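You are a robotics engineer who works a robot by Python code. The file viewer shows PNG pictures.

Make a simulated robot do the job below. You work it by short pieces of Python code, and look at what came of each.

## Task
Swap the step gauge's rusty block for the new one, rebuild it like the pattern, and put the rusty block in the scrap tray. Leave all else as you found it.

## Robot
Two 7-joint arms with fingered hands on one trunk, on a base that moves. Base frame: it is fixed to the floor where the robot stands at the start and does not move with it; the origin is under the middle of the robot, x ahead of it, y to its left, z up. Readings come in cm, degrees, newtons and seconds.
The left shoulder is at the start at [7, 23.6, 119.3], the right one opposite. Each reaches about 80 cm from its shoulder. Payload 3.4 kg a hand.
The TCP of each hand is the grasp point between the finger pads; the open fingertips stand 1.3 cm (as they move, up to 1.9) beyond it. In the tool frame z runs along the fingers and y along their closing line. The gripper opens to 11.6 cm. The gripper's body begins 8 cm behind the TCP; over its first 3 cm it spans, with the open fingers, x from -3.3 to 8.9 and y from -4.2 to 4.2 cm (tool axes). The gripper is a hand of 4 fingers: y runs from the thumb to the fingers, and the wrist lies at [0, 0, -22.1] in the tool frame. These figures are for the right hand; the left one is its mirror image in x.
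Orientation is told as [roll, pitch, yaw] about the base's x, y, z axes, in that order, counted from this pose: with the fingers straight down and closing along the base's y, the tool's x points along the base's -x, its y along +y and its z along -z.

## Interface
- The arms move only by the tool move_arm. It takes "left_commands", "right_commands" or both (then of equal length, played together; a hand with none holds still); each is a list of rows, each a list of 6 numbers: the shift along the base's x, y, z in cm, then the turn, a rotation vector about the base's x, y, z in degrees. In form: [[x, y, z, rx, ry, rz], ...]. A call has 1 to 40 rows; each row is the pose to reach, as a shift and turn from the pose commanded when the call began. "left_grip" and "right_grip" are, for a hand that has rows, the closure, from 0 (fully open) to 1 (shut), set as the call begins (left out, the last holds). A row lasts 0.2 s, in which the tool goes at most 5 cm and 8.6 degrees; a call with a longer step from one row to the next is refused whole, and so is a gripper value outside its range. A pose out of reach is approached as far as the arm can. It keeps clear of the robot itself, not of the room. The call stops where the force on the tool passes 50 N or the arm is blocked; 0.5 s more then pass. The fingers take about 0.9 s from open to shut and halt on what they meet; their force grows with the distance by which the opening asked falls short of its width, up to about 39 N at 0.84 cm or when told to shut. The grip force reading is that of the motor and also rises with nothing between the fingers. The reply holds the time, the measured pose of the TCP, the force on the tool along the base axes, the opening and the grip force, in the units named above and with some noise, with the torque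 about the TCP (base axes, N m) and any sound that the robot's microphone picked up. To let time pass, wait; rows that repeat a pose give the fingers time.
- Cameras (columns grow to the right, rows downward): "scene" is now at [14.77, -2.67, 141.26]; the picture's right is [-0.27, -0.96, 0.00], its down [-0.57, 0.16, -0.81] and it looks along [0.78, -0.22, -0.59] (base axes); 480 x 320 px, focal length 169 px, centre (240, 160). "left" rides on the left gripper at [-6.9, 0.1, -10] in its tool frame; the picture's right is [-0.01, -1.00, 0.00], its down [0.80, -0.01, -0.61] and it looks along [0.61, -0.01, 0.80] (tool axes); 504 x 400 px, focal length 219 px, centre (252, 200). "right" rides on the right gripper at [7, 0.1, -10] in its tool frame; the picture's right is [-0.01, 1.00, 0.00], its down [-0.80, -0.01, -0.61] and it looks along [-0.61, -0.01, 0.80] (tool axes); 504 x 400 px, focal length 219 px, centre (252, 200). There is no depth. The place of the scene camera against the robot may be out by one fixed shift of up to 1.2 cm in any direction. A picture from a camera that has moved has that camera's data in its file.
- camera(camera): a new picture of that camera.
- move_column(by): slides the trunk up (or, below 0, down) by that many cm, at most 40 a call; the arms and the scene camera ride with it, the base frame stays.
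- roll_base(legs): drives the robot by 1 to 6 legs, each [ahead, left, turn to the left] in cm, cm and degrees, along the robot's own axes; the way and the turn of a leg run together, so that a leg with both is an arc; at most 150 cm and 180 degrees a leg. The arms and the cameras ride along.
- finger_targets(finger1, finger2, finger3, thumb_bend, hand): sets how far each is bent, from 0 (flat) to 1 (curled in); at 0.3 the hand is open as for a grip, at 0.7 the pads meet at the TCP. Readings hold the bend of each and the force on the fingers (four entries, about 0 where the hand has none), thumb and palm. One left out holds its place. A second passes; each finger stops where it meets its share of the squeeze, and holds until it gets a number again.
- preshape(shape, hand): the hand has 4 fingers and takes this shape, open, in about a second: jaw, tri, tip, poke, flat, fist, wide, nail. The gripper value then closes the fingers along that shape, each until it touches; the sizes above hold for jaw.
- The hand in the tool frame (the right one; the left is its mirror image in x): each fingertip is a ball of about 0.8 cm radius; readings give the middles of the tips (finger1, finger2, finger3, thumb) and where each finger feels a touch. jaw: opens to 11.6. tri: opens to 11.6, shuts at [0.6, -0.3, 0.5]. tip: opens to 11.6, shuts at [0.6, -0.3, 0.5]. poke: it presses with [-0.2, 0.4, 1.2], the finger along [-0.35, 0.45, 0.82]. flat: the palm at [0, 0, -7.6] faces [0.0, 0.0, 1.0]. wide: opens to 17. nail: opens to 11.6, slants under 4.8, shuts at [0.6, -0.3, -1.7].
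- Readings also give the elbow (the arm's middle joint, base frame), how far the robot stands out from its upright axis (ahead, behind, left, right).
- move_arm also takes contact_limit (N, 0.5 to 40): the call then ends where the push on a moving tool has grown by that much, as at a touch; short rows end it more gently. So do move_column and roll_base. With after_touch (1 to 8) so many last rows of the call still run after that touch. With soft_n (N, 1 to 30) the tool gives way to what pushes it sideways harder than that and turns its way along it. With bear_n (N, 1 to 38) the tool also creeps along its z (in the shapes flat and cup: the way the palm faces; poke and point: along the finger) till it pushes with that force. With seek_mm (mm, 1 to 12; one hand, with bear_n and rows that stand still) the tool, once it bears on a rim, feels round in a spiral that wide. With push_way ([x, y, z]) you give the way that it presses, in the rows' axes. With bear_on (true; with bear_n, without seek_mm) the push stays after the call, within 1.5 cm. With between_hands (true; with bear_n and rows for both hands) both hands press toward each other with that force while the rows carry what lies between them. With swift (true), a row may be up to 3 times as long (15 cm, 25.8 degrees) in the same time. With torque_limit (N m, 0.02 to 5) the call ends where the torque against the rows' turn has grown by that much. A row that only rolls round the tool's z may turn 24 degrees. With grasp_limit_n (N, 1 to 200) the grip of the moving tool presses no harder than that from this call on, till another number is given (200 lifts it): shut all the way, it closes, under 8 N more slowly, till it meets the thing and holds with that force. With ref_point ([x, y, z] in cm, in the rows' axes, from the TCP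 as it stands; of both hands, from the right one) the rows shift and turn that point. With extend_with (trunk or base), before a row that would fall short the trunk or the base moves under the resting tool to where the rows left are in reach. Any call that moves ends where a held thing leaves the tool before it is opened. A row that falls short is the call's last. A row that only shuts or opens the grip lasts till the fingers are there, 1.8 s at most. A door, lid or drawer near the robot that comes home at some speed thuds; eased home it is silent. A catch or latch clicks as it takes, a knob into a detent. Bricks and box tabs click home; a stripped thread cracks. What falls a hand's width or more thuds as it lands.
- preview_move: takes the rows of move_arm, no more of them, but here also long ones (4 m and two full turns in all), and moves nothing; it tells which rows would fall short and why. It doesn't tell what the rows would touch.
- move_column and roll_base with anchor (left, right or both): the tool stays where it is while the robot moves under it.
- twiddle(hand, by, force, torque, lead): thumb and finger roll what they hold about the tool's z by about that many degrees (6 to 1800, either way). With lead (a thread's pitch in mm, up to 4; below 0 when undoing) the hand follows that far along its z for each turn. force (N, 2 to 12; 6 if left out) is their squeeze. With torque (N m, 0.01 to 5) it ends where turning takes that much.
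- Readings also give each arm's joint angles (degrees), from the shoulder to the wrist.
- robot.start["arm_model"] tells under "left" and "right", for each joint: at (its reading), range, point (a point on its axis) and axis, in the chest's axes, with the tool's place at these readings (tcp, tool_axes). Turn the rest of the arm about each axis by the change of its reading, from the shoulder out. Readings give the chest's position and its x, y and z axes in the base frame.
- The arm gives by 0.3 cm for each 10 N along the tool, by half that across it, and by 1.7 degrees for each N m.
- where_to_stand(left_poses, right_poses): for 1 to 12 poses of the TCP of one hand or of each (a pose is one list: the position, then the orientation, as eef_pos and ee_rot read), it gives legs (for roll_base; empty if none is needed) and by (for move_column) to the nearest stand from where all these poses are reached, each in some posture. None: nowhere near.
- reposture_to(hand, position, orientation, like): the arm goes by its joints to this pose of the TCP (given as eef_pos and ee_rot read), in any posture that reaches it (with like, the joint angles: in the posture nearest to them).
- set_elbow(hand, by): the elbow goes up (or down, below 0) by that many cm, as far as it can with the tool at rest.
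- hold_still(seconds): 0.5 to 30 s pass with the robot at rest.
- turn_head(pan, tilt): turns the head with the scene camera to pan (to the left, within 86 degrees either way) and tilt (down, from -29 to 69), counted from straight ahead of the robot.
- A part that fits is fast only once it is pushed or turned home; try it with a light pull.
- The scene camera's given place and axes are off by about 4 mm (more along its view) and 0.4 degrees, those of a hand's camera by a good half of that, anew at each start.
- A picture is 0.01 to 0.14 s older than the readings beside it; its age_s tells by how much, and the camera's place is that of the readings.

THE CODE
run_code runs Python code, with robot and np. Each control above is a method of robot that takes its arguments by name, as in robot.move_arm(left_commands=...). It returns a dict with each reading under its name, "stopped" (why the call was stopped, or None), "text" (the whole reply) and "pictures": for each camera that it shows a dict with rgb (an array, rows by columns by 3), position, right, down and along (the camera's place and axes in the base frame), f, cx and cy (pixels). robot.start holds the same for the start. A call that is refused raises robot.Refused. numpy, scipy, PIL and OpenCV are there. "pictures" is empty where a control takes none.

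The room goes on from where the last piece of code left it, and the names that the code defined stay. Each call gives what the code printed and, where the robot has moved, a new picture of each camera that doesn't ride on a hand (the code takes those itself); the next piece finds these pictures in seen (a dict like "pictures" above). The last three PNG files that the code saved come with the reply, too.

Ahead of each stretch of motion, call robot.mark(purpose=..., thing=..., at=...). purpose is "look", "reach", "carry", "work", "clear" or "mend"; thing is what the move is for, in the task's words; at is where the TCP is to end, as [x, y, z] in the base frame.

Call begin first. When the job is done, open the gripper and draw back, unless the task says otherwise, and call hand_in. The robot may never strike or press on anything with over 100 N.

Request:
begin()

```text
The code runs in /workdir/runs/start0.
t: 0.0
left_eef_pos: [49.96, 15.53, 130.93]
left_ee_rot: [-0.1, 0.0, 0.0]
left_force: [-0.2, 0.3, 0.4]
left_wrist_torque: [0.01, 0.0, -0.01]
left_grip_width: 11.61
left_finger_force: 0.1
left_shape: jaw
left_bend: [0.3, 0.3, 0.3, 0.3]
left_finger forces: [0.0, 0.1, 0.1, 0.0, 0.0, 0.0]
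left_fingertips: [[-1.92, 6.72, 0.5], [1.91, 6.62, 0.54], [1.92, -6.6, 0.48], [-1.85, -6.57, 0.42]]
left_joint angles: [137.6, 15.4, -111.2, 48.4, -50.8, 115.1, -56.8]
left_elbow: [25.96, 28.35, 138.48]
right_eef_pos: [31.93, -13.86, 135.85]
right_ee_rot: [0.1, -0.1, 0.0]
right_force: [0.3, -0.6, -0.2]
right_wrist_torque: [0.0, -0.05, -0.03]
right_grip_width: 11.57
right_finger_force: 0.0
right_shape: jaw
right_bend: [0.3, 0.3, 0.3, 0.3]
right_finger forces: [0.0, 0.1, 0.0, 0.0, 0.0, 0.0]
right_fingertips: [[1.79, 6.53, 0.47], [-1.89, 6.62, 0.52], [-1.86, -6.6, 0.52], [1.92, -6.58, 0.5]]
right_joint angles: [162.7, 29.8, -111.3, 83.3, -29.9, 115.2, 145.5]
right_elbow: [15.44, -34.86, 143.24]
trunk travel left (down, up): [-70.0, 24.0]
robot x, y, heading: [-0.19, 0.02, 0.1]
stands out: [59.5, 26.3, 35.7, 42.4]
chest position: [0.19, -0.01, 119.37]
chest axes: [[1.0, 0.0, -0.0024], [0.0, 1.0, 0.0002], [0.0024, -0.0002, 1.0]]
head pan, tilt: [-15.7, 36.2]
at 0 s; pictures: scene
```

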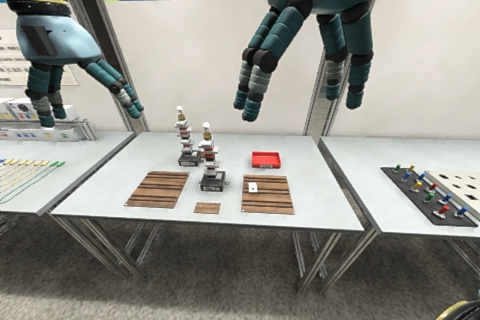

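```python
from PIL import Image
import numpy as np, json
print(robot.start.keys())
def save(p,name,scale=2,crop=None):
    im=Image.fromarray(np.asarray(p['rgb']).astype(np.uint8))
    if crop: im=im.crop(crop)
    im=im.resize((int(im.width*scale),int(im.height*scale)),Image.LANCZOS)
    im.save(name)
def info(p):
    print({k:(np.round(v,3).tolist() if k!='rgb' and not isinstance(v,str) else None) for k,v in p.items()})
P={}
for c in ['scene','left','right']:
    r=robot.camera(camera=c)
    P[c]=r['pictures'][c]; info(P[c])
save(P['scene'],'s.png',6,(110,90,310,230))
save(P['left'],'l.png',2); save(P['right'],'r.png',2)
print(robot.start['arm_model'])
```

```text
dict_keys(['stopped', 'text', 't', 'left_eef_pos', 'left_ee_rot', 'left_force', 'left_wrist_torque', 'left_grip_width', 'left_finger_force', 'left_shape', 'left_bend', 'left_finger forces', 'left_fingertips', 'left_joint angles', 'left_elbow', 'right_eef_pos', 'right_ee_rot', 'right_force', 'right_wrist_torque', 'right_grip_width', 'right_finger_force', 'right_shape', 'right_bend', 'right_finger forces', 'right_fingertips', 'right_joint angles', 'right_elbow', 'trunk travel left (down, up)', 'robot x, y, heading', 'stands out', 'chest position', 'chest axes', 'head pan, tilt', 'pictures', 'arm_model'])
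{'position': [14.77, -2.67, 141.26], 'right': [-0.27, -0.963, 0.0], 'down': [-0.571, 0.16, -0.805], 'along': [0.775, -0.218, -0.593], 'f': 169.1, 'cx': 240.0, 'cy': 160.0, 'age_s': 0.124, 'rgb': None}
{'position': [56.85, 15.49, 140.96], 'right': [0.009, -1.0, -0.0], 'down': [-0.795, -0.007, 0.606], 'along': [-0.606, -0.005, -0.795], 'f': 218.8, 'cx': 252.0, 'cy': 200.0, 'age_s': 0.092, 'rgb': None}
{'position': [24.91, -13.96, 145.92], 'right': [0.008, 1.0, 0.001], 'down': [0.795, -0.007, 0.607], 'along': [0.606, -0.004, -0.795], 'f': 218.8, 'cx': 252.0, 'cy': 200.0, 'age_s': 0.12, 'rgb': None}
{'left': {'at': [137.55, 15.38, -111.19, 48.4, -50.82, 115.12, -56.76], 'range': [[-66.0, 170.0], [-23.0, 147.0], [-147.0, 147.0], [2.0, 144.0], [-164.0, 164.0], [-115.0, 115.0], [-172.0, 172.0]], 'point': [[6.72, 16.94, 0.02], [6.72, 23.63, 0.02], [12.04, 25.8, 5.87], [25.71, 28.31, 19.35], [33.61, 25.77, 25.15], [49.2, 15.53, 33.99], [49.23, 15.53, 28.49]], 'axis': [[0.0, -1.0, 0.0002], [-0.7395, 0.0001, 0.6731], [-0.649, -0.2653, -0.713], [0.625, 0.3484, -0.6986], [-0.7553, 0.4961, -0.4283], [0.5478, 0.8366, 0.003], [-0.0052, -0.0002, 1.0]], 'slides': [False, False, False, False, False, False, False], 'tcp': [49.32, 15.53, 11.85], 'tool_axes': [[-1.0, -0.0003, -0.0052], [-0.0003, 1.0, 0.0002], [0.0052, 0.0002, -1.0]]}, 'right': {'at': [162.66, 29.77, -111.34, 83.33, -29.91, 115.18, 145.51], 'range': [[-66.0, 170.0], [-23.0, 147.0], [-147.0, 147.0], [2.0, 144.0], [-164.0, 164.0], [-115.0, 115.0], [-172.0, 172.0]], 'point': [[6.72, -16.9, 0.03], [6.72, -23.59, 0.03], [8.82, -27.66, 6.83], [15.13, -34.85, 23.67], [20.66, -29.29, 30.08], [31.2, -13.91, 38.91], [31.23, -13.9, 33.41]], 'axis': [[0.0, -1.0, 0.0002], [0.9553, 0.0, -0.2957], [0.2567, -0.4964, 0.8293], [-0.8364, 0.3159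, 0.448], [0.5109, 0.7454, 0.4282], [-0.824, 0.5665, -0.0031], [0.0042, 0.0006, -1.0]], 'slides': [False, False, False, False, False, False, False], 'tcp': [31.3, -13.89, 16.77], 'tool_axes': [[-1.0, 0.0002, -0.0042], [0.0002, 1.0, 0.0006], [0.0042, 0.0006, -1.0]]}}
at 0 s; pictures: s.png, l.png, r.png
```

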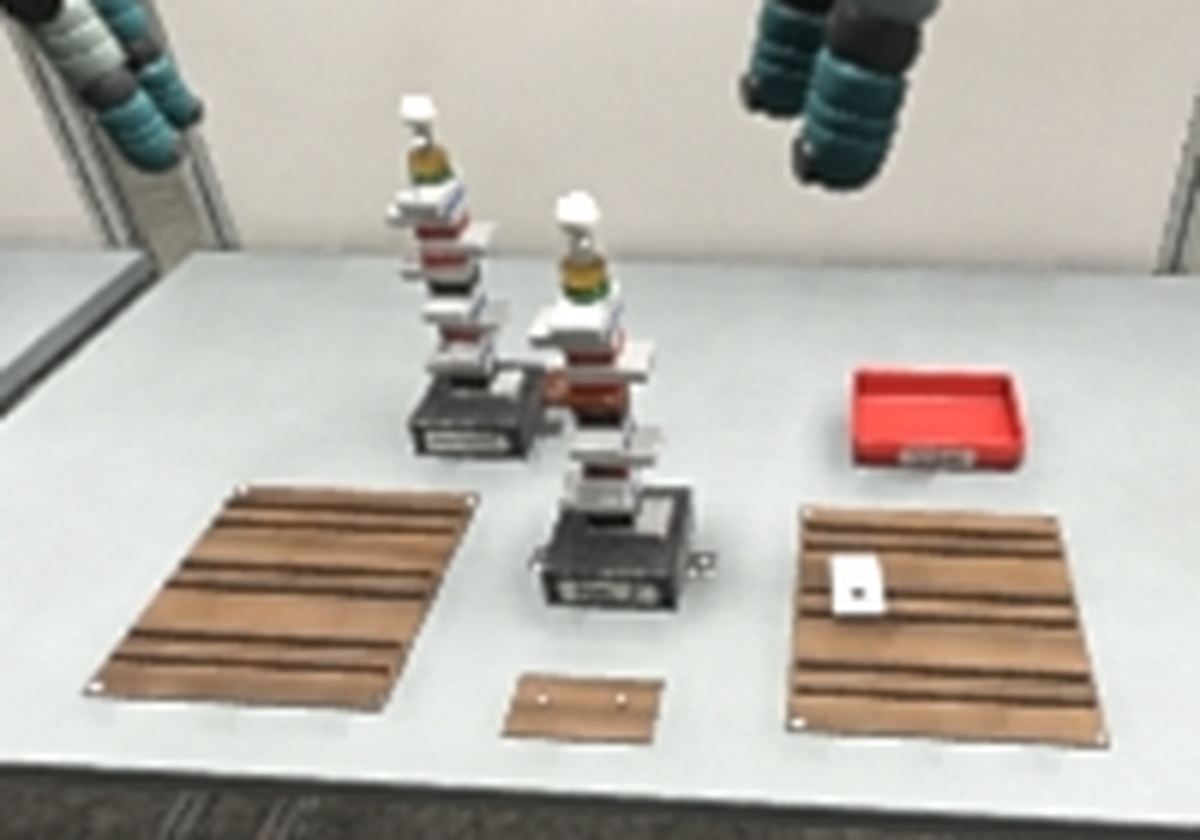

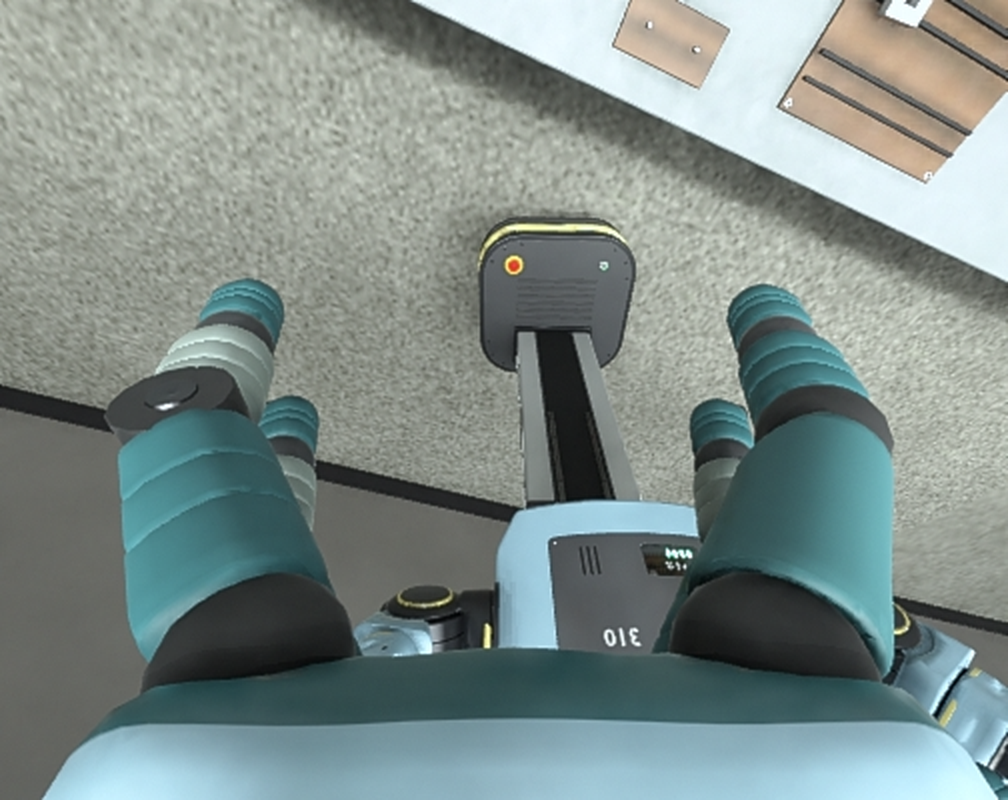

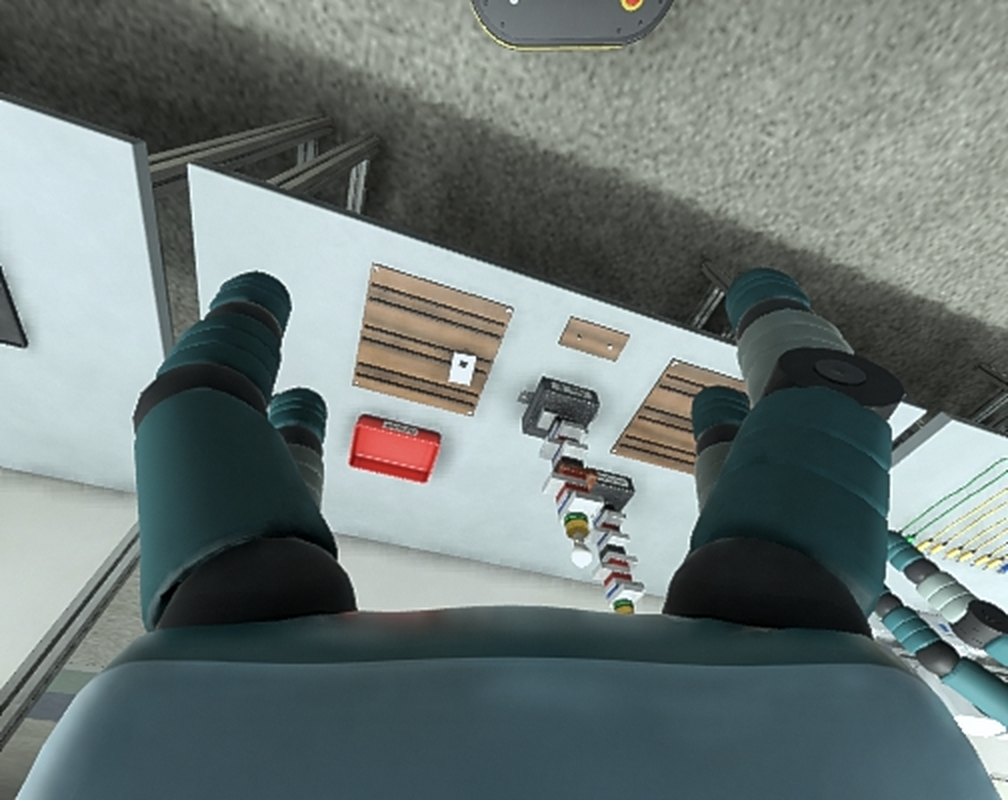

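```python
def ray(p,u,v):
    d=np.array(p['along'])+np.array(p['right'])*(u-p['cx'])/p['f']+np.array(p['down'])*(v-p['cy'])/p['f']
    return np.array(p['position'],float),d/np.linalg.norm(d)
def tri(*obs):
    A=np.zeros((3,3));b=np.zeros(3);rs=[]
    for p,u,v in obs:
        o,d=ray(p,u,v);M=np.eye(3)-np.outer(d,d);A+=M;b+=M@o;rs.append((o,M))
    x=np.linalg.solve(A,b)
    return np.round(x,2),np.round([np.linalg.norm(M@(x-o)) for o,M in rs],2)
def onz(p,u,v,z):
    o,d=ray(p,u,v);return np.round(o+d*(z-o[2])/d[2],2)
def proj(p,X):
    d=np.array(X,float)-np.array(p['position']);z=d@np.array(p['along'])
    return np.array([p['cx']+p['f']*(d@np.array(p['right']))/z,p['cy']+p['f']*(d@np.array(p['down']))/z])
S,R,L=P['scene'],P['right'],P['left']
sc=lambda x,y:(S,110+x/6,90+y/6)
print('R board near right',tri(sc(1100,737),(R,376/2,269/2),(L,928/2,176/2)))
print('R board near left',tri(sc(797,722),(R,508/2,311/2),(L,788/2,102/2)))
print('R board far left',tri(sc(808,513),(R,471/2,410/2)))
print('knob',tri(sc(577,210),(R,581/2,556/2)))
print('new hole',tri(sc(857,592),(R,464/2,364/2)))
print('pins',tri(sc(542,698),(R,608/2,344/2),(L,649/2,25/2)),tri(sc(621,698),(R,581/2,335/2),(L,697/2,50/2)))
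save(R,'r.png',7,(235,150,345,315))
save(S,'s.png',12,(165,100,240,200))
save(L,'l.png',5,(290,0,504,110))
```

```text
R board near right (array([ 47.37, -32.23,  86.9 ]), array([0.7 , 0.53, 0.27]))
R board near left (array([ 54.04, -14.1 ,  86.43]), array([0.83, 0.62, 0.31]))
R board far left (array([ 67.91, -19.58,  91.9 ]), array([0.17, 0.17]))
knob (array([ 68.61,  -5.8 , 117.28]), array([0.28, 0.28]))
new hole (array([ 58.7 , -20.07,  92.78]), array([0.22, 0.22]))
pins (array([59.92,  1.55, 86.72]), array([0.87, 0.71, 0.36])) (array([57.98, -3.21, 87.43]), array([1.06, 0.94, 0.4 ]))
at 0 s; pictures: r.png, s.png, l.png
```

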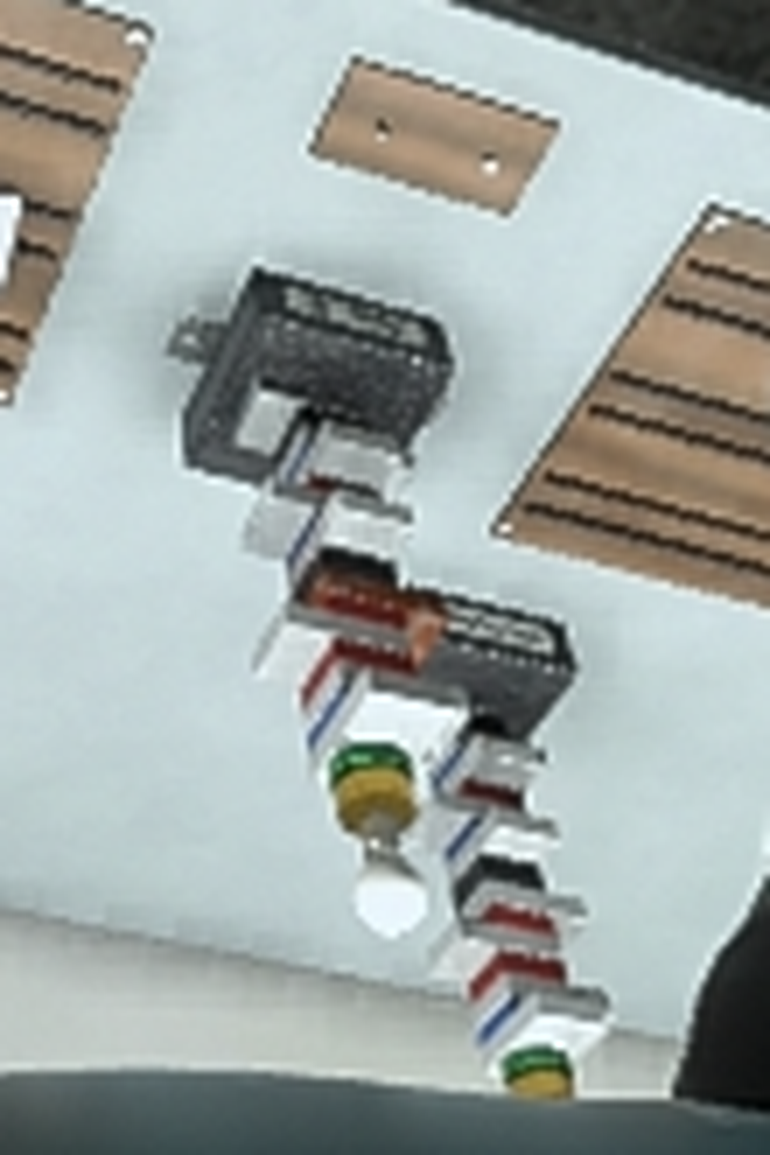

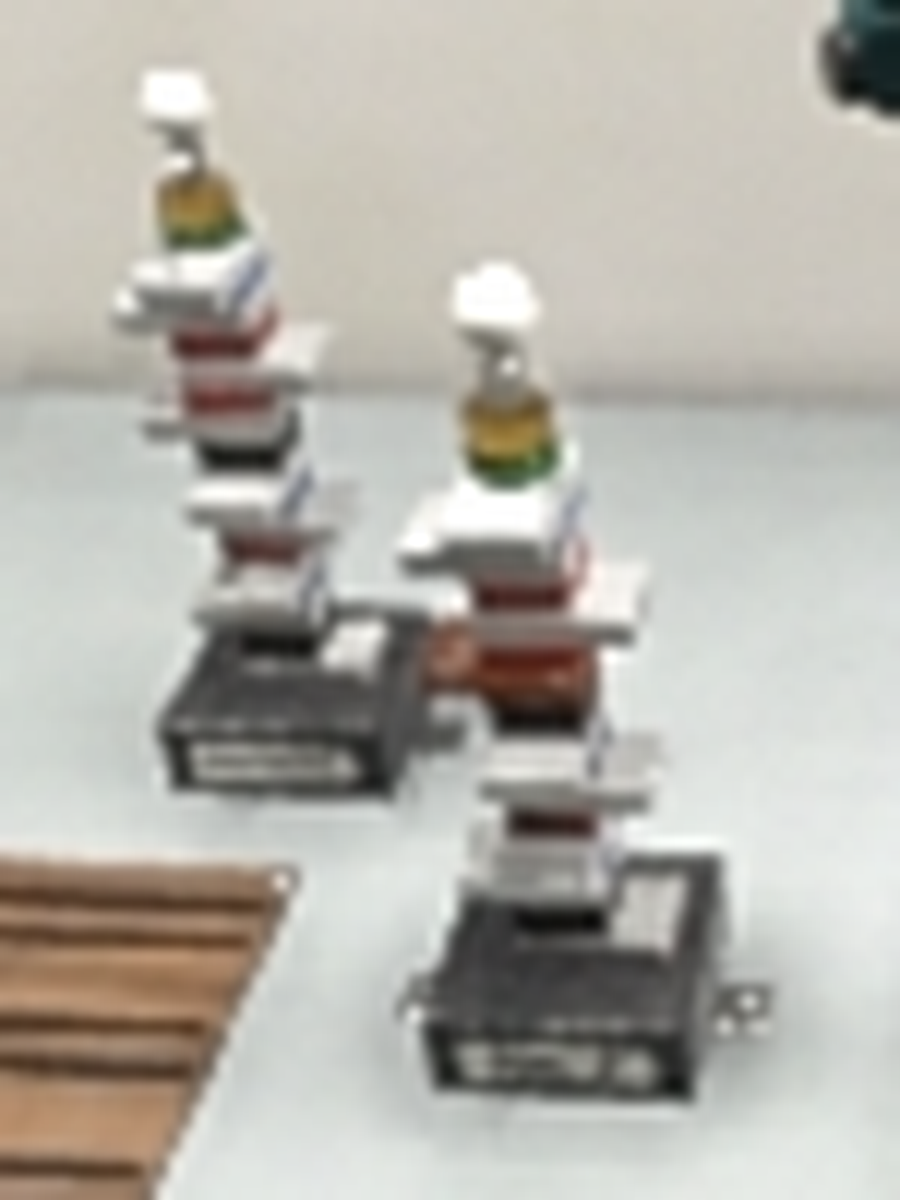

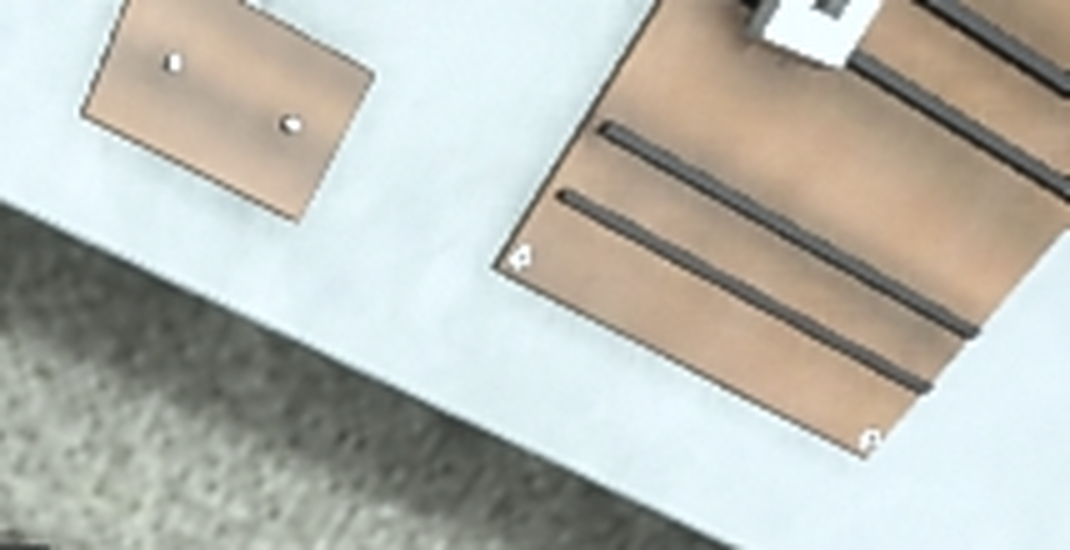

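```python
rc=lambda x,y:(R,235+x/7,150+y/7)
lc=lambda x,y:(L,290+x/5,y/5)
print('small board corners',tri(rc(355,58),lc(298,222)),tri(rc(560,124),lc(81,114)),tri(rc(310,151),lc(375,74)))
print('pins',tri(rc(490,164),lc(173,62)),tri(rc(382,131),lc(290,124)))
print('R board near-left screw',tri(rc(137,37),lc(520,258)), tri((R,376/2,269/2),lc(871,440)))
for z in (86.5,87.5):
    print(z)
    for n,(p,u,v) in dict(edge1=(R,188/2,164/2),edge2=(R,690/2,328/2),edgeL1=lc(0,200),edgeL2=lc(730,550),far=(R,640/2,593/2),far2=(R,335/2,541/2),
      gbase_fl=rc(445,318),gbase_fr=rc(255,268),tray=(R,395/2,448/2),Lb=rc(718,220),Lb2=rc(505,528),Rb=(R,471/2,410/2),Rb2=(R,357/2,383/2)).items():
        print(' ',n,onz(p,u,v,z))
```

```text
small board corners (array([55.04, -4.21, 86.21]), array([0.26, 0.26])) (array([58.38,  5.15, 86.07]), array([0.26, 0.26])) (array([59.64, -5.84, 86.19]), array([0.3, 0.3]))
pins (array([59.9 ,  2.11, 86.93]), array([0.26, 0.26])) (array([58.16, -2.81, 86.93]), array([0.22, 0.22]))
R board near-left screw (array([ 53.9 , -13.57,  86.46]), array([0.3, 0.3])) (array([ 47.35, -32.03,  86.56]), array([0.23, 0.23]))
86.5
  edge1 [ 34.01 -52.19  86.5 ]
  edge2 [56.74 14.08 86.5 ]
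  edgeL1 [55.84  7.87 86.5 ]
  edgeL2 [ 42.7  -28.43  86.5 ]
  far [133.08  20.26  86.5 ]
  far2 [110.05 -52.84  86.5 ]
  gbase_fl [68.44  1.41 86.5 ]
  gbase_fr [65.46 -7.85 86.5 ]
  tray [ 81.31 -34.67  86.5 ]
  Lb [62.98 13.26 86.5 ]
  Lb2 [82.42  6.31 86.5 ]
  Rb [ 72.38 -20.02  86.5 ]
  Rb2 [ 66.48 -38.61  86.5 ]
87.5
  edge1 [ 33.86 -51.55  87.5 ]
  edge2 [56.2  13.61 87.5 ]
  edgeL1 [55.85  8.01 87.5 ]
  edgeL2 [ 42.96 -27.63  87.5 ]
  far [131.26  19.69  87.5 ]
  far2 [108.61 -52.19  87.5 ]
  gbase_fl [67.71  1.15 87.5 ]
  gbase_fr [64.78 -7.95 87.5 ]
  tray [ 80.36 -34.32  87.5 ]
  Lb [62.34 12.8  87.5 ]
  Lb2 [81.45  5.97 87.5 ]
  Rb [ 71.58 -19.92  87.5 ]
  Rb2 [ 65.78 -38.2   87.5 ]
at 0 s; pictures: none, as the robot has not moved
```

```python
TH=np.radians(-19.7)
RT=np.array([[np.cos(TH),-np.sin(TH),0],[np.sin(TH),np.cos(TH),0],[0,0,1]])
def T2B(v): return RT@np.array(v,float)
def B2T(v): return RT.T@np.array(v,float)
robot.mark(purpose="reach",thing="step gauge",at=[68.6,-5.8,125])
r=robot.roll_base(legs=[[13.2,17.7,-19.8]])
print(r['text'])
r=robot.turn_head(pan=0,tilt=42)
for c in ['scene','left','right']:
    P[c]=robot.camera(camera=c)['pictures'][c]; info(P[c])
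S1,L1,R1=P['scene'],P['left'],P['right']
save(S1,'s.png',6,(140,70,340,250)); save(L1,'l.png',2); save(R1,'r.png',2)
```

```text
t: 2.5
left_eef_pos: [68.06, 13.14, 131.0]
left_ee_rot: [0.1, 0.0, -19.4]
left_force: [-0.2, 0.0, -0.4]
left_wrist_torque: [0.02, 0.0, 0.0]
left_grip_width: 11.61
left_finger_force: 0.1
left_shape: jaw
left_bend: [0.3, 0.3, 0.3, 0.3]
left_finger forces: [0.0, 0.1, 0.0, 0.0, 0.0, 0.0]
left_fingertips: [[-1.92, 6.72, 0.5], [1.91, 6.62, 0.54], [1.92, -6.6, 0.48], [-1.85, -6.57, 0.42]]
left_joint angles: [137.5, 15.3, -111.2, 48.3, -50.8, 115.2, -56.8]
left_elbow: [49.84, 33.07, 138.67]
right_eef_pos: [41.21, -8.65, 135.92]
right_ee_rot: [0.1, 0.0, -19.5]
right_force: [-0.7, 0.4, -0.1]
right_wrist_torque: [0.04, 0.03, 0.02]
right_grip_width: 11.57
right_finger_force: 0.0
right_shape: jaw
right_bend: [0.3, 0.3, 0.3, 0.3]
right_finger forces: [0.0, 0.0, 0.1, 0.0, 0.0, 0.0]
right_fingertips: [[1.79, 6.53, 0.47], [-1.89, 6.62, 0.52], [-1.86, -6.6, 0.52], [1.92, -6.58, 0.5]]
right_joint angles: [162.7, 29.8, -111.3, 83.4, -29.8, 115.2, 145.6]
right_elbow: [18.76, -23.21, 142.9]
trunk travel left (down, up): [-70.0, 24.0]
robot x, y, heading: [15.62, 15.02, -19.6]
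stands out: [59.4, 26.3, 35.6, 42.4]
chest position: [16.02, 15.12, 119.33]
chest axes: [[0.9425, -0.3342, -0.0017], [0.3342, 0.9425, 0.0006], [0.0014, -0.0011, 1.0]]
head pan, tilt: [-15.7, 36.2]
{'position': [29.69, 10.26, 140.31], 'right': [-0.334, -0.942, -0.0], 'down': [-0.631, 0.224, -0.742], 'along': [0.7, -0.248, -0.67], 'f': 169.1, 'cx': 240.0, 'cy': 160.0, 'age_s': 0.108, 'rgb': None}
{'position': [74.72, 10.73, 141.08], 'right': [-0.325, -0.946, -0.0], 'down': [-0.751, 0.258, 0.608], 'along': [-0.575, 0.198, -0.794], 'f': 218.8, 'cx': 252.0, 'cy': 200.0, 'age_s': 0.109, 'rgb': None}
{'position': [34.71, -6.19, 145.8], 'right': [0.343, 0.939, 0.002], 'down': [0.748, -0.275, 0.604], 'along': [0.568, -0.206, -0.797], 'f': 218.8, 'cx': 252.0, 'cy': 200.0, 'age_s': 0.104, 'rgb': None}
at 4 s; pictures: scene, s.png, l.png, r.png
```

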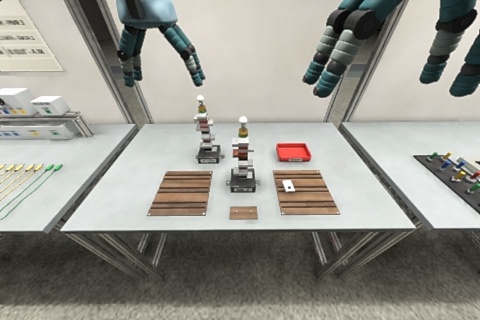

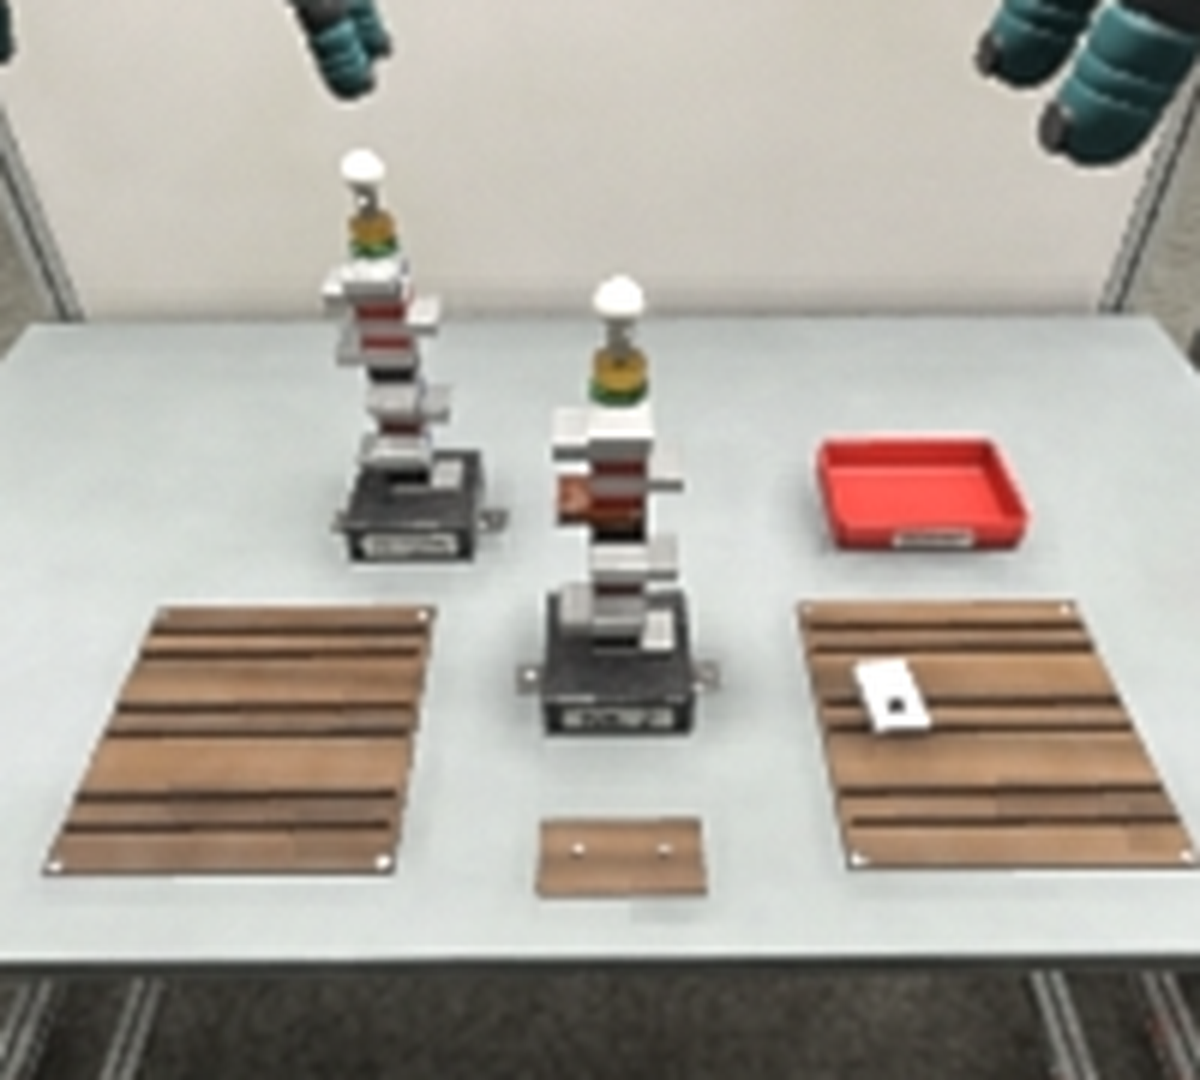

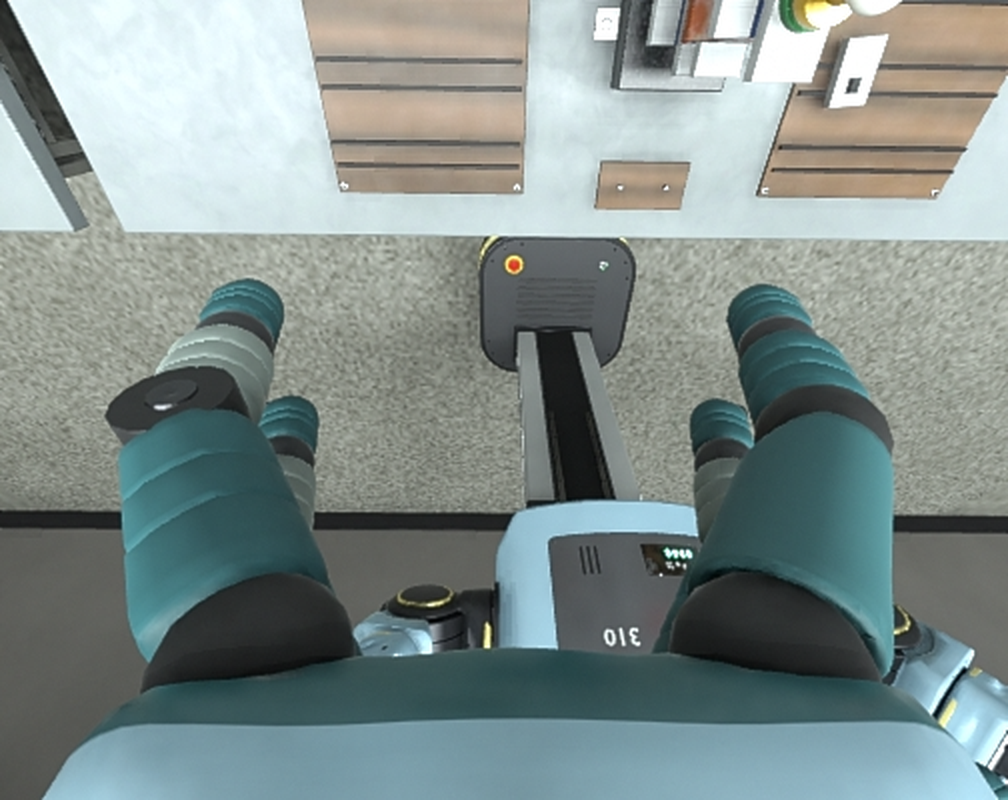

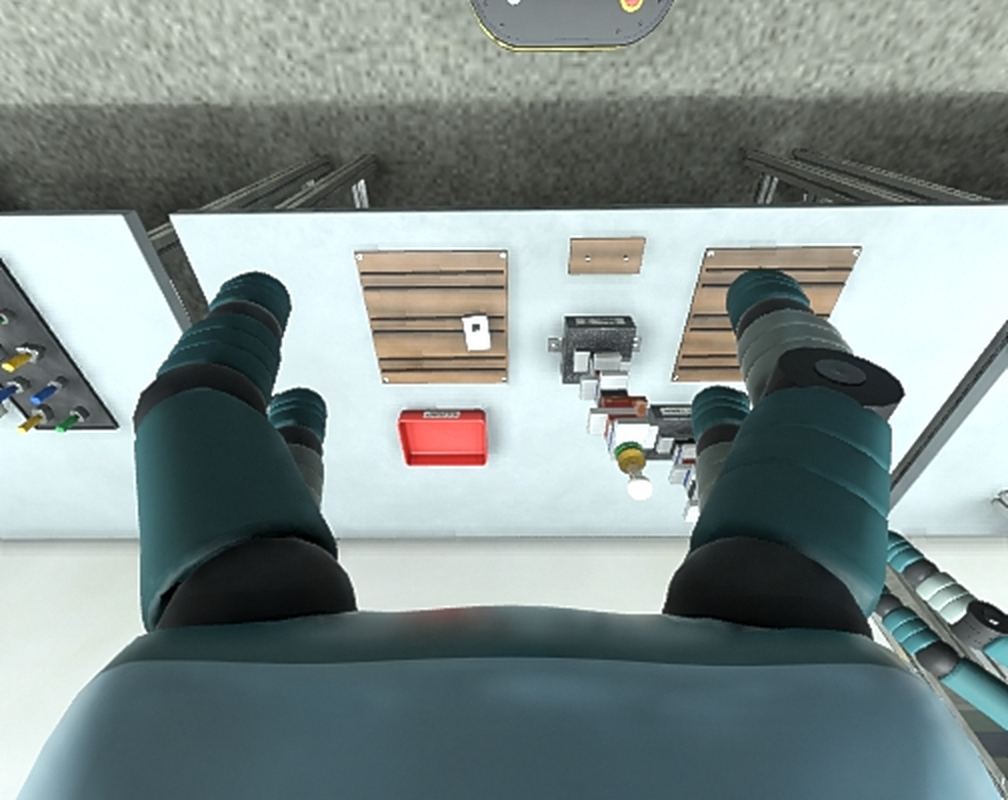

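```python
O=np.array([15.62,15.02,0.])
TH=np.radians(-19.6)
RT=np.array([[np.cos(TH),-np.sin(TH),0],[np.sin(TH),np.cos(TH),0],[0,0,1]])
def W2B(v): return RT@np.array(v,float)+O
def B2W(v): return np.round(RT.T@(np.array(v,float)-O),2)
def triW(*o):
    x,e=tri(*o);return B2W(x).tolist(),e.tolist()
s1=lambda x,y:(S1,140+x/6,70+y/6)
print('knob',triW(s1(619,297),(R1,640/2,487/2),(R,581/2,556/2)))
print('pins',triW((L1,620/2,187/2),(R1,626/2,258/2),rc(490,164),lc(173,62)),triW((L1,666/2,187/2),(R1,587/2,258/2),rc(382,131),lc(290,124)))
print('new hole',triW((L1,853/2,85/2),(R1,477/2,328/2)))
print('tab L',triW((L1,607/2,23/2),(R1,636/2,343/2)))
save(L1,'l.png',7,(290,0,460,70)); save(R1,'r.png',8,(225,145,360,265))
```

```text
knob ([58.4, -0.56, 116.46], [0.12, 0.27, 0.23])
pins ([46.03, 2.7, 86.86], [0.32, 0.36, 0.24, 0.29]) ([46.06, -2.55, 86.8], [0.34, 0.37, 0.2, 0.24])
new hole ([55.68, -17.94, 88.44], [0.41, 0.41])
tab L ([59.96, 6.45, 86.0], [0.64, 0.64])
at 4 s; pictures: l.png, r.png
```

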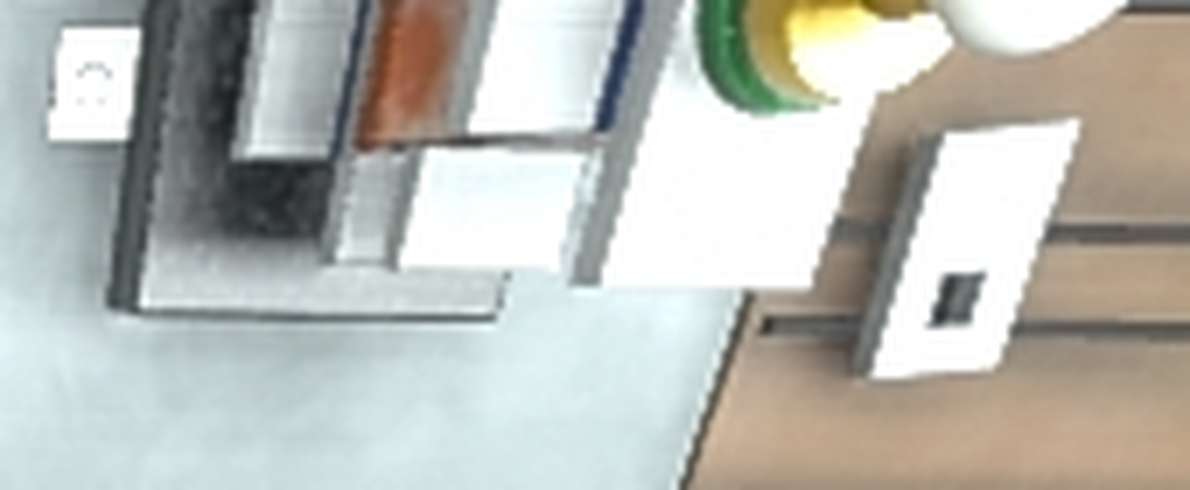

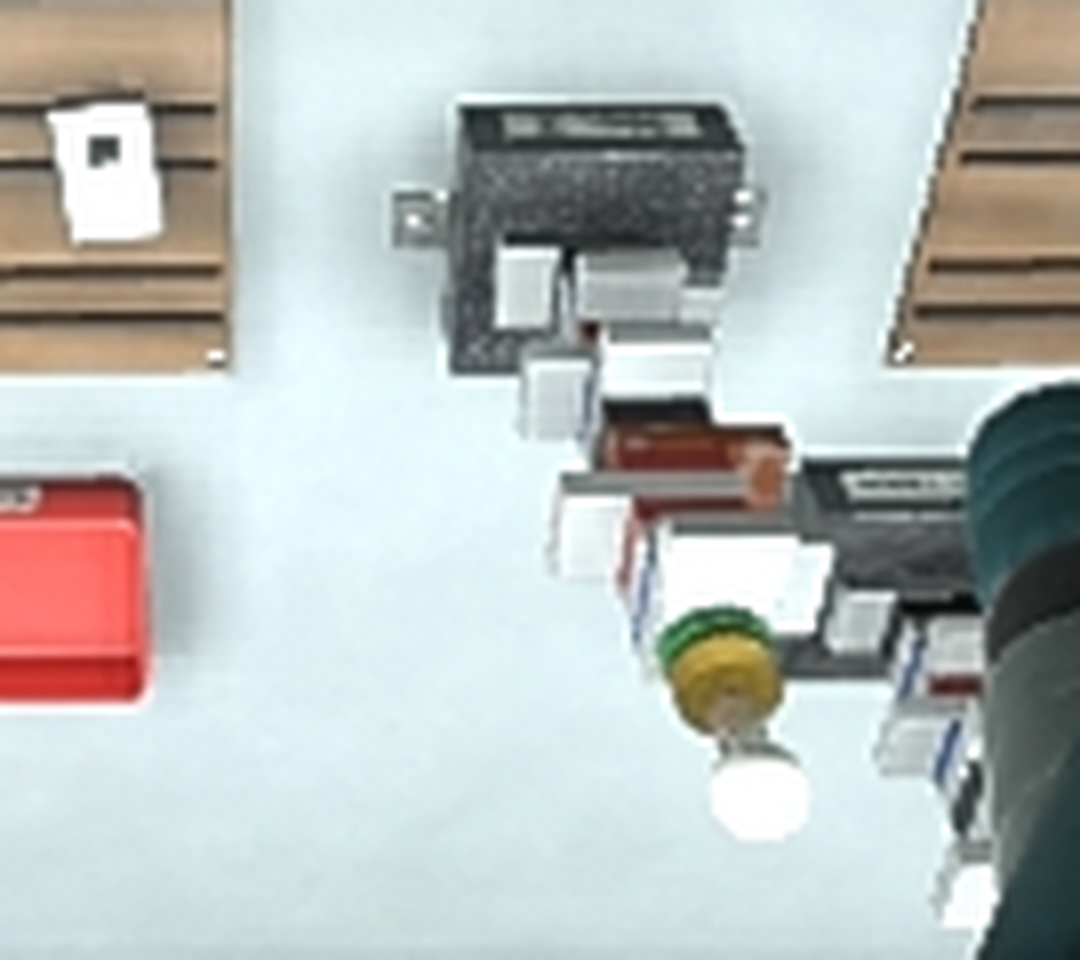

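```python
from scipy.spatial.transform import Rotation as Ro, Slerp
from scipy.optimize import least_squares
R0=np.diag([-1.,1,-1])
AM=robot.start['arm_model']
def rpy2R(a): return Ro.from_euler('xyz',a,degrees=True).as_matrix()@R0
def R2rpy(Rm): return Ro.from_matrix(Rm@R0.T).as_euler('xyz',degrees=True)
def fk(h,q,full=False):
    m=AM[h];Rm=np.eye(3);t=np.zeros(3);pts=[]
    for i in range(7):
        a=np.array(m['axis'][i]);a=a/np.linalg.norm(a);p=np.array(m['point'][i])
        pts.append(Rm@p+t)
        Ri=Ro.from_rotvec(a*np.radians(q[i]-m['at'][i])).as_matrix()
        t=t+Rm@(p-Ri@p);Rm=Rm@Ri
    out=(Rm@np.array(m['tcp'])+t,Rm@np.array(m['tool_axes']).T)
    return out+(pts,) if full else out
CH=np.array([0.4,0.2,119.33])  # chest in W
def ik(h,pW,RW,q0,ch=None,w=0.02):
    ch=CH if ch is None else ch
    rg=np.array(AM[h]['range']);mid=rg.mean(1);half=(rg[:,1]-rg[:,0])/2
    def f(q):
        p,Rm=fk(h,q)
        return np.r_[p+ch-pW,20*Ro.from_matrix(Rm@RW.T).as_rotvec(),w*10*((q-mid)/half)**3]
    s=least_squares(f,np.clip(q0,rg[:,0]+.1,rg[:,1]-.1),bounds=(rg[:,0],rg[:,1]))
    e=f(s.x);return np.round(s.x),round(float(np.linalg.norm(e[:6])),2),np.round(fk(h,s.x,True)[2][3]+ch)
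def toolR(h,az,tilt,cam='under'):
    # az: heading of the fingers in W (deg), tilt: from vertical (0 = straight down); cam under/over
    a,t=np.radians(az),np.radians(tilt)
    hd=np.array([np.cos(a),np.sin(a),0]);z=hd*np.sin(t)+np.array([0,0,-1])*np.cos(t)
    under=-hd*np.cos(t)+np.array([0,0,-1])*np.sin(t)
    c=under if cam=='under' else -under
    x=c if h=='right' else -c
    return np.c_[x,np.cross(z,x),z]
last=robot.camera(camera='scene')
print([k for k in last.keys()])
qR=np.array([162.7,29.8,-111.3,83.4,-29.8,115.2,145.6]);qL=np.array([137.5,15.3,-111.2,48.3,-50.8,115.2,-56.8])
for cam in ('under','over'):
  for az in (0,45,90):
    for tilt in (0,35,60,80):
        q0=np.array([30,40,-30,80,0,30,145 if cam=='under' else -30.])
        print(cam,az,tilt,*[ik('right',np.array(p),toolR('right',az,tilt,cam),q0) for p in ([58.4,-.5,117],[56,-22,89])])
```

```text
['stopped', 'text', 'taken', 'pictures']
under 0 0 (array([111., -16., -91.,  12., -78., 106., 120.]), 1.07, array([ 31., -13., 129.])) (array([ 84.,  37., -96.,  74., -92.,  80., 127.]), 0.0, array([ 30., -38., 117.]))
under 0 35 (array([116.,  14., -95.,  81., -98.,  82., 158.]), 0.0, array([ 32., -27., 131.])) (array([  44.,   52.,  -58.,  109., -144.,   70.,  143.]), 0.0, array([ 21., -43., 107.]))
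under 0 60 (array([  94.,   19.,  -79.,  103., -143.,   91.,  168.]), 0.0, array([ 34., -30., 122.])) (array([  -4.,  -23.,   16.,  115., -164.,   49.,   52.]), 2.6, array([  8., -13.,  94.]))
under 0 80 (array([ 35.,  -8., -39., 111., 148.,  79., 123.]), 0.0, array([ 24., -18.,  99.])) (array([-11.,  16., -13., 110., 144.,  23., 140.]), 0.0, array([  5., -30.,  93.]))
under 45 0 (array([ 134.,  -23.,  147.,   64., -110.,  -86.,  172.]), 18.51, array([ 27., -14., 136.])) (array([ 115.,  -23.,  147.,   85., -110.,  -51.,  172.]), 4.98, array([ 31., -14., 128.]))
under 45 35 (array([133., -23., 147.,  72., -90., -83., 172.]), 12.22, array([ 27., -14., 135.])) (array([  54.,  -23.,   65.,   82.,  -18., -106.,  172.]), 5.21, array([ 29., -15., 105.]))
under 45 60 (array([ 72.,  49., -83., 114., 164.,  22., 172.]), 12.03, array([ 26., -42., 114.])) (array([ 60.,  69., -91.,  98., 164., -11., 172.]), 1.52, array([ 18., -48., 113.]))
under 45 80 (array([ 64.,  47., -72., 114., 164.,  20., 172.]), 5.9, array([ 26., -41., 111.])) (array([  8.,  52., -29.,  90., 147., -27., 168.]), 0.0, array([ 12., -44., 102.]))
under 90 0 (array([ 123.,  -23.,  147.,   28., -129.,  -99.,  172.]), 8.08, array([ 30., -14., 131.])) (array([  44.,  -16.,   18.,   74.,  -26., -112.,  167.]), 0.0, array([ 27., -17., 102.]))
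under 90 35 (array([ 104.,   -6., -122.,    2.,  164., -100.,  172.]), 8.91, array([ 34., -18., 124.])) (array([  43.,    0.,   22.,   65.,   21., -115.,  172.]), 0.12, array([ 28., -25., 101.]))
under 90 60 (array([ 96.,  -2., -99.,   2., 164., -98., 172.]), 6.97, array([ 34., -20., 122.])) (array([ 55.,  40., -58.,  45., 127., -83., 169.]), 0.0, array([ 27., -39., 108.]))
under 90 80 (array([ 78.,  32., -66.,  67., -35.,  62.,  19.]), 0.0, array([ 31., -36., 115.])) (array([ 59.,  26., -67.,  12., -31.,  99., -28.]), 0.85, array([ 30., -33., 107.]))
over 0 0 (array([111., -16., -91.,  12., -79., 106., -60.]), 1.07, array([ 31., -13., 129.])) (array([ 84.,  37., -96.,  74., -92.,  79., -53.]), 0.0, array([ 30., -38., 117.]))
over 0 35 (array([118.,  14., -98.,  81., -95.,  80., -22.]), 0.0, array([ 31., -27., 132.])) (array([  70.,   56.,  -89.,  109., -138.,   61.,  -24.]), 0.0, array([ 24., -45., 114.]))
over 0 60 (array([  60.,    1.,  -45.,  103.,    1., -103.,  135.]), 0.0, array([ 32., -22., 108.])) (array([ -4.,  14., -10., 116.,  -4., -52., 109.]), 0.0, array([  8., -29.,  93.]))
over 0 80 (array([ 37.,  -6., -41., 111., 149.,  80., -55.]), 0.0, array([ 25., -19.,  99.])) (array([  3.,  43., -38., 110., 133.,  41.,  -3.]), 0.0, array([ 11., -41.,  98.]))
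over 45 0 (array([ 110.,  -16.,  -82.,   12.,   92., -107.,   75.]), 1.08, array([ 31., -13., 129.])) (array([ 80.,  37., -90.,  74.,  84., -82.,  82.]), 0.0, array([ 30., -38., 115.]))
over 45 35 (array([102.,  26., -78.,  82.,  90., -74., 104.]), 0.0, array([ 32., -33., 125.])) (array([ 44.,  57., -53.,  97.,  75., -55.,  75.]), 0.0, array([ 20., -45., 109.]))
over 45 60 (array([ 72.,  34., -53., 105.,  63., -62., 108.]), 0.0, array([ 30., -37., 114.])) (array([  7.,  41., -11.,  99.,  80., -47.,  45.]), 0.0, array([ 12., -41.,  99.]))
over 45 80 (array([ 43.,  24., -31., 113.,  45., -51.,  96.]), 0.0, array([ 26., -33., 102.])) (array([  1.,  21.,   6.,  90.,  96., -52.,  12.]), 0.0, array([ 10., -33.,  94.]))
over 90 0 (array([ 110.,  -16.,  -82.,   12.,   92., -107.,   30.]), 1.08, array([ 31., -13., 129.])) (array([ 80.,  37., -90.,  74.,  84., -82.,  37.]), 0.0, array([ 30., -38., 115.]))
over 90 35 (array([ 99.,  15., -71.,  51., 111., -89.,  41.]), 0.0, array([ 34., -28., 124.])) (array([ 60.,  44., -62.,  66., 103., -78.,  12.]), 0.0, array([ 26., -41., 110.]))
over 90 60 (array([ 78.,  22., -48.,  63., 110., -80.,  38.]), 0.0, array([ 33., -32., 116.])) (array([ 49.,  35., -39.,  45., 111., -88.,  -8.]), 0.0, array([ 26., -38., 106.]))
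over 90 80 (array([ 61.,  18., -30.,  67., 111., -77.,  31.]), 0.0, array([ 32., -31., 109.])) (array([  55.,   22.,  -16.,   12.,  101., -103.,  -26.]), 0.86, array([ 30., -33., 107.]))
at 4 s; pictures: none, as the robot has not moved
```

```python
ST={'r':r}
def upd(r):
    if 'left_eef_pos' in r: ST['r']=r
    return r
def cur(h):
    r=ST['r'];return RT.T@(np.array(r[h+'_eef_pos'])-O),RT.T@rpy2R(r[h+'_ee_rot'])
def show(h,r=None):
    r=r or ST['r'];p,Rm=cur(h);z=Rm[:,2]
    print(h,'t',r['t'],'stop',r['stopped'],'p',np.round(p,2),'z',np.round(z,3),'y',np.round(Rm[:,1],3),'F',np.round(RT.T@np.array(r[h+'_force']),1),'T',np.round(RT.T@np.array(r[h+'_wrist_torque']),2),'w',r[h+'_grip_width'],'gf',r[h+'_finger_force'],r[h+'_finger forces'],'q',r[h+'_joint angles'],'elb',B2W(r[h+'_elbow']))
    ex=[l for l in r['text'].split('\n') if not l.startswith(('left_','right_','t:','trunk travel','robot x','stands out','chest','head pan'))]
    if ex: print('  >>',ex)
def path(h,wps,v=4.0,w=7.0,blend=3.0,n=None,start=None):
    """wps: list of (p,R) in W (R None = keep). Returns list of absolute (p,R), eased, corners rounded."""
    p0,Rm0=start or cur(h);ps=[p0];Rs=[Rm0]
    for p,Rm in wps: ps.append(np.array(p,float));Rs.append(Rs[-1] if Rm is None else Rm)
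    seg=[max(np.linalg.norm(ps[i+1]-ps[i]),np.degrees(Ro.from_matrix(Rs[i+1]@Rs[i].T).magnitude())*v/w,1e-3) for i in range(len(ps)-1)]
    s=np.r_[0,np.cumsum(seg)];sl=Slerp(s,Ro.from_matrix(np.array(Rs)));ps=np.array(ps);Ls=s[-1]
    N=n or int(np.ceil(Ls/v))+(2 if Ls>v else 0)
    k=np.minimum(np.minimum(np.arange(N)+1,N-np.arange(N))/2.0,1.0) if N>2 else np.ones(N)
    ss=np.cumsum(k)/k.sum()*Ls;out=[]
    for x in ss:
        b=min(blend,x,Ls-x);xs=np.clip(x+np.linspace(-b,b,9),0,Ls)
        out.append((np.array([np.interp(xs,s,ps[:,j]).mean() for j in range(3)]),sl(xs).mean().as_matrix()))
    return out
def rows(h,pl):
    p0,Rm0=cur(h)
    return [np.r_[RT@(p-p0),RT@Ro.from_matrix(Rm@Rm0.T).as_rotvec(degrees=True)].round(3).tolist() for p,Rm in pl]
def go(h,wps,grip=None,v=4.0,w=7.0,blend=3.0,n=None,preview=False,hold=0,**kw):
    rw=rows(h,path(h,wps,v,w,blend,n));rw+= [rw[-1]]*hold
    if preview: print(robot.preview_move(**{h+'_commands':rw})['text']);return
    a={h+'_commands':rw}
    if grip is not None:a[h+'_grip']=grip
    r=upd(robot.move_arm(**a,**kw));show(h);return r
def go2(wl,wr,gl=None,gr=None,v=4.0,w=7.0,blend=3.0,preview=False,**kw):
    n=max(len(path('left',wl,v,w,blend)),len(path('right',wr,v,w,blend)))
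    a=dict(left_commands=rows('left',path('left',wl,v,w,blend,n)),right_commands=rows('right',path('right',wr,v,w,blend,n)))
    if preview: print(robot.preview_move(**a)['text']);return
    if gl is not None:a['left_grip']=gl
    if gr is not None:a['right_grip']=gr
    r=upd(robot.move_arm(**a,**kw));show('left');show('right');return r
def mark(purpose,thing,pW): robot.mark(purpose=purpose,thing=thing,at=np.round(W2B(pW),1).tolist())
def cam(c):
    p=dict(robot.camera(camera=c)['pictures'][c])
    p['position']=RT.T@(np.array(p['position'])-O)
    for k in ('right','down','along'):p[k]=RT.T@np.array(p[k])
    return p
def toW(p):
    p=dict(p);p['position']=RT.T@(np.array(p['position'])-O)
    for k in ('right','down','along'):p[k]=RT.T@np.array(p[k])
    return p
show('left');show('right')
go('right',[([47,-4,111],toolR('right',0,45))],preview=True)
go('left',[([52,10,113],toolR('left',-60,75,'over'))],preview=True)
print(ik('right',np.array([47,-4,111]),toolR('right',0,45),qR),ik('left',np.array([52,10,113]),toolR('left',-60,75,'over'),qL))
```

```text
left t 3.7 stop None p [ 49.95  15.69 130.93] z [ 0.  0. -1.] y [-0.003  1.     0.   ] F [0.5 0.1 0.6] T [-0.    0.03  0.02] w 11.61 gf 0.2 [0.1, 0.1, 0.0, 0.0, 0.0, 0.0] q [137.5, 15.3, -111.2, 48.3, -50.8, 115.2, -56.8] elb [ 26.18  28.48 138.67]
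right t 3.7 stop None p [ 32.15 -13.67 135.96] z [-0.002  0.002 -1.   ] y [-0.002  1.     0.002] F [ 0.6  0.4 -0.1] T [0.02 0.04 0.02] w 11.57 gf 0.2 [0.0, 0.0, 0.1, 0.0, 0.0, 0.0] q [162.7, 29.8, -111.3, 83.4, -29.9, 115.2, 145.6] elb [ 15.78 -34.96 142.9 ]
right hand would fall short: row 9, 10 (row 9: joint 1, 7 at its end (1 is at the shoulder); short by 3.2 cm and 5.0 degrees; another posture of the arm reaches the last pose; with extend_with the robot looks for a place from which the rows are in reach)
right fingertips at the last pose, as now bent (base frame): [[59.7, 2.1, 109.3], [62.2, 1.2, 112.0], [57.7, -11.2, 112.0], [55.2, -10.3, 109.3]]
every row is in reach
left fingertips at the last pose, as now bent (base frame): [[74.6, 7.4, 114.8], [74.5, 8.3, 111.1], [61.5, 5.9, 111.1], [61.7, 5.0, 114.8]]
(array([ 170.,   -5., -143.,  119.,  -58.,   29.,  172.]), 2.18, array([ 14., -20., 146.])) (array([  39.,   59.,  -33.,  119.,  -81.,   39., -115.]), 0.0, array([ 19.,  47., 109.]))
at 4 s; pictures: scene
```

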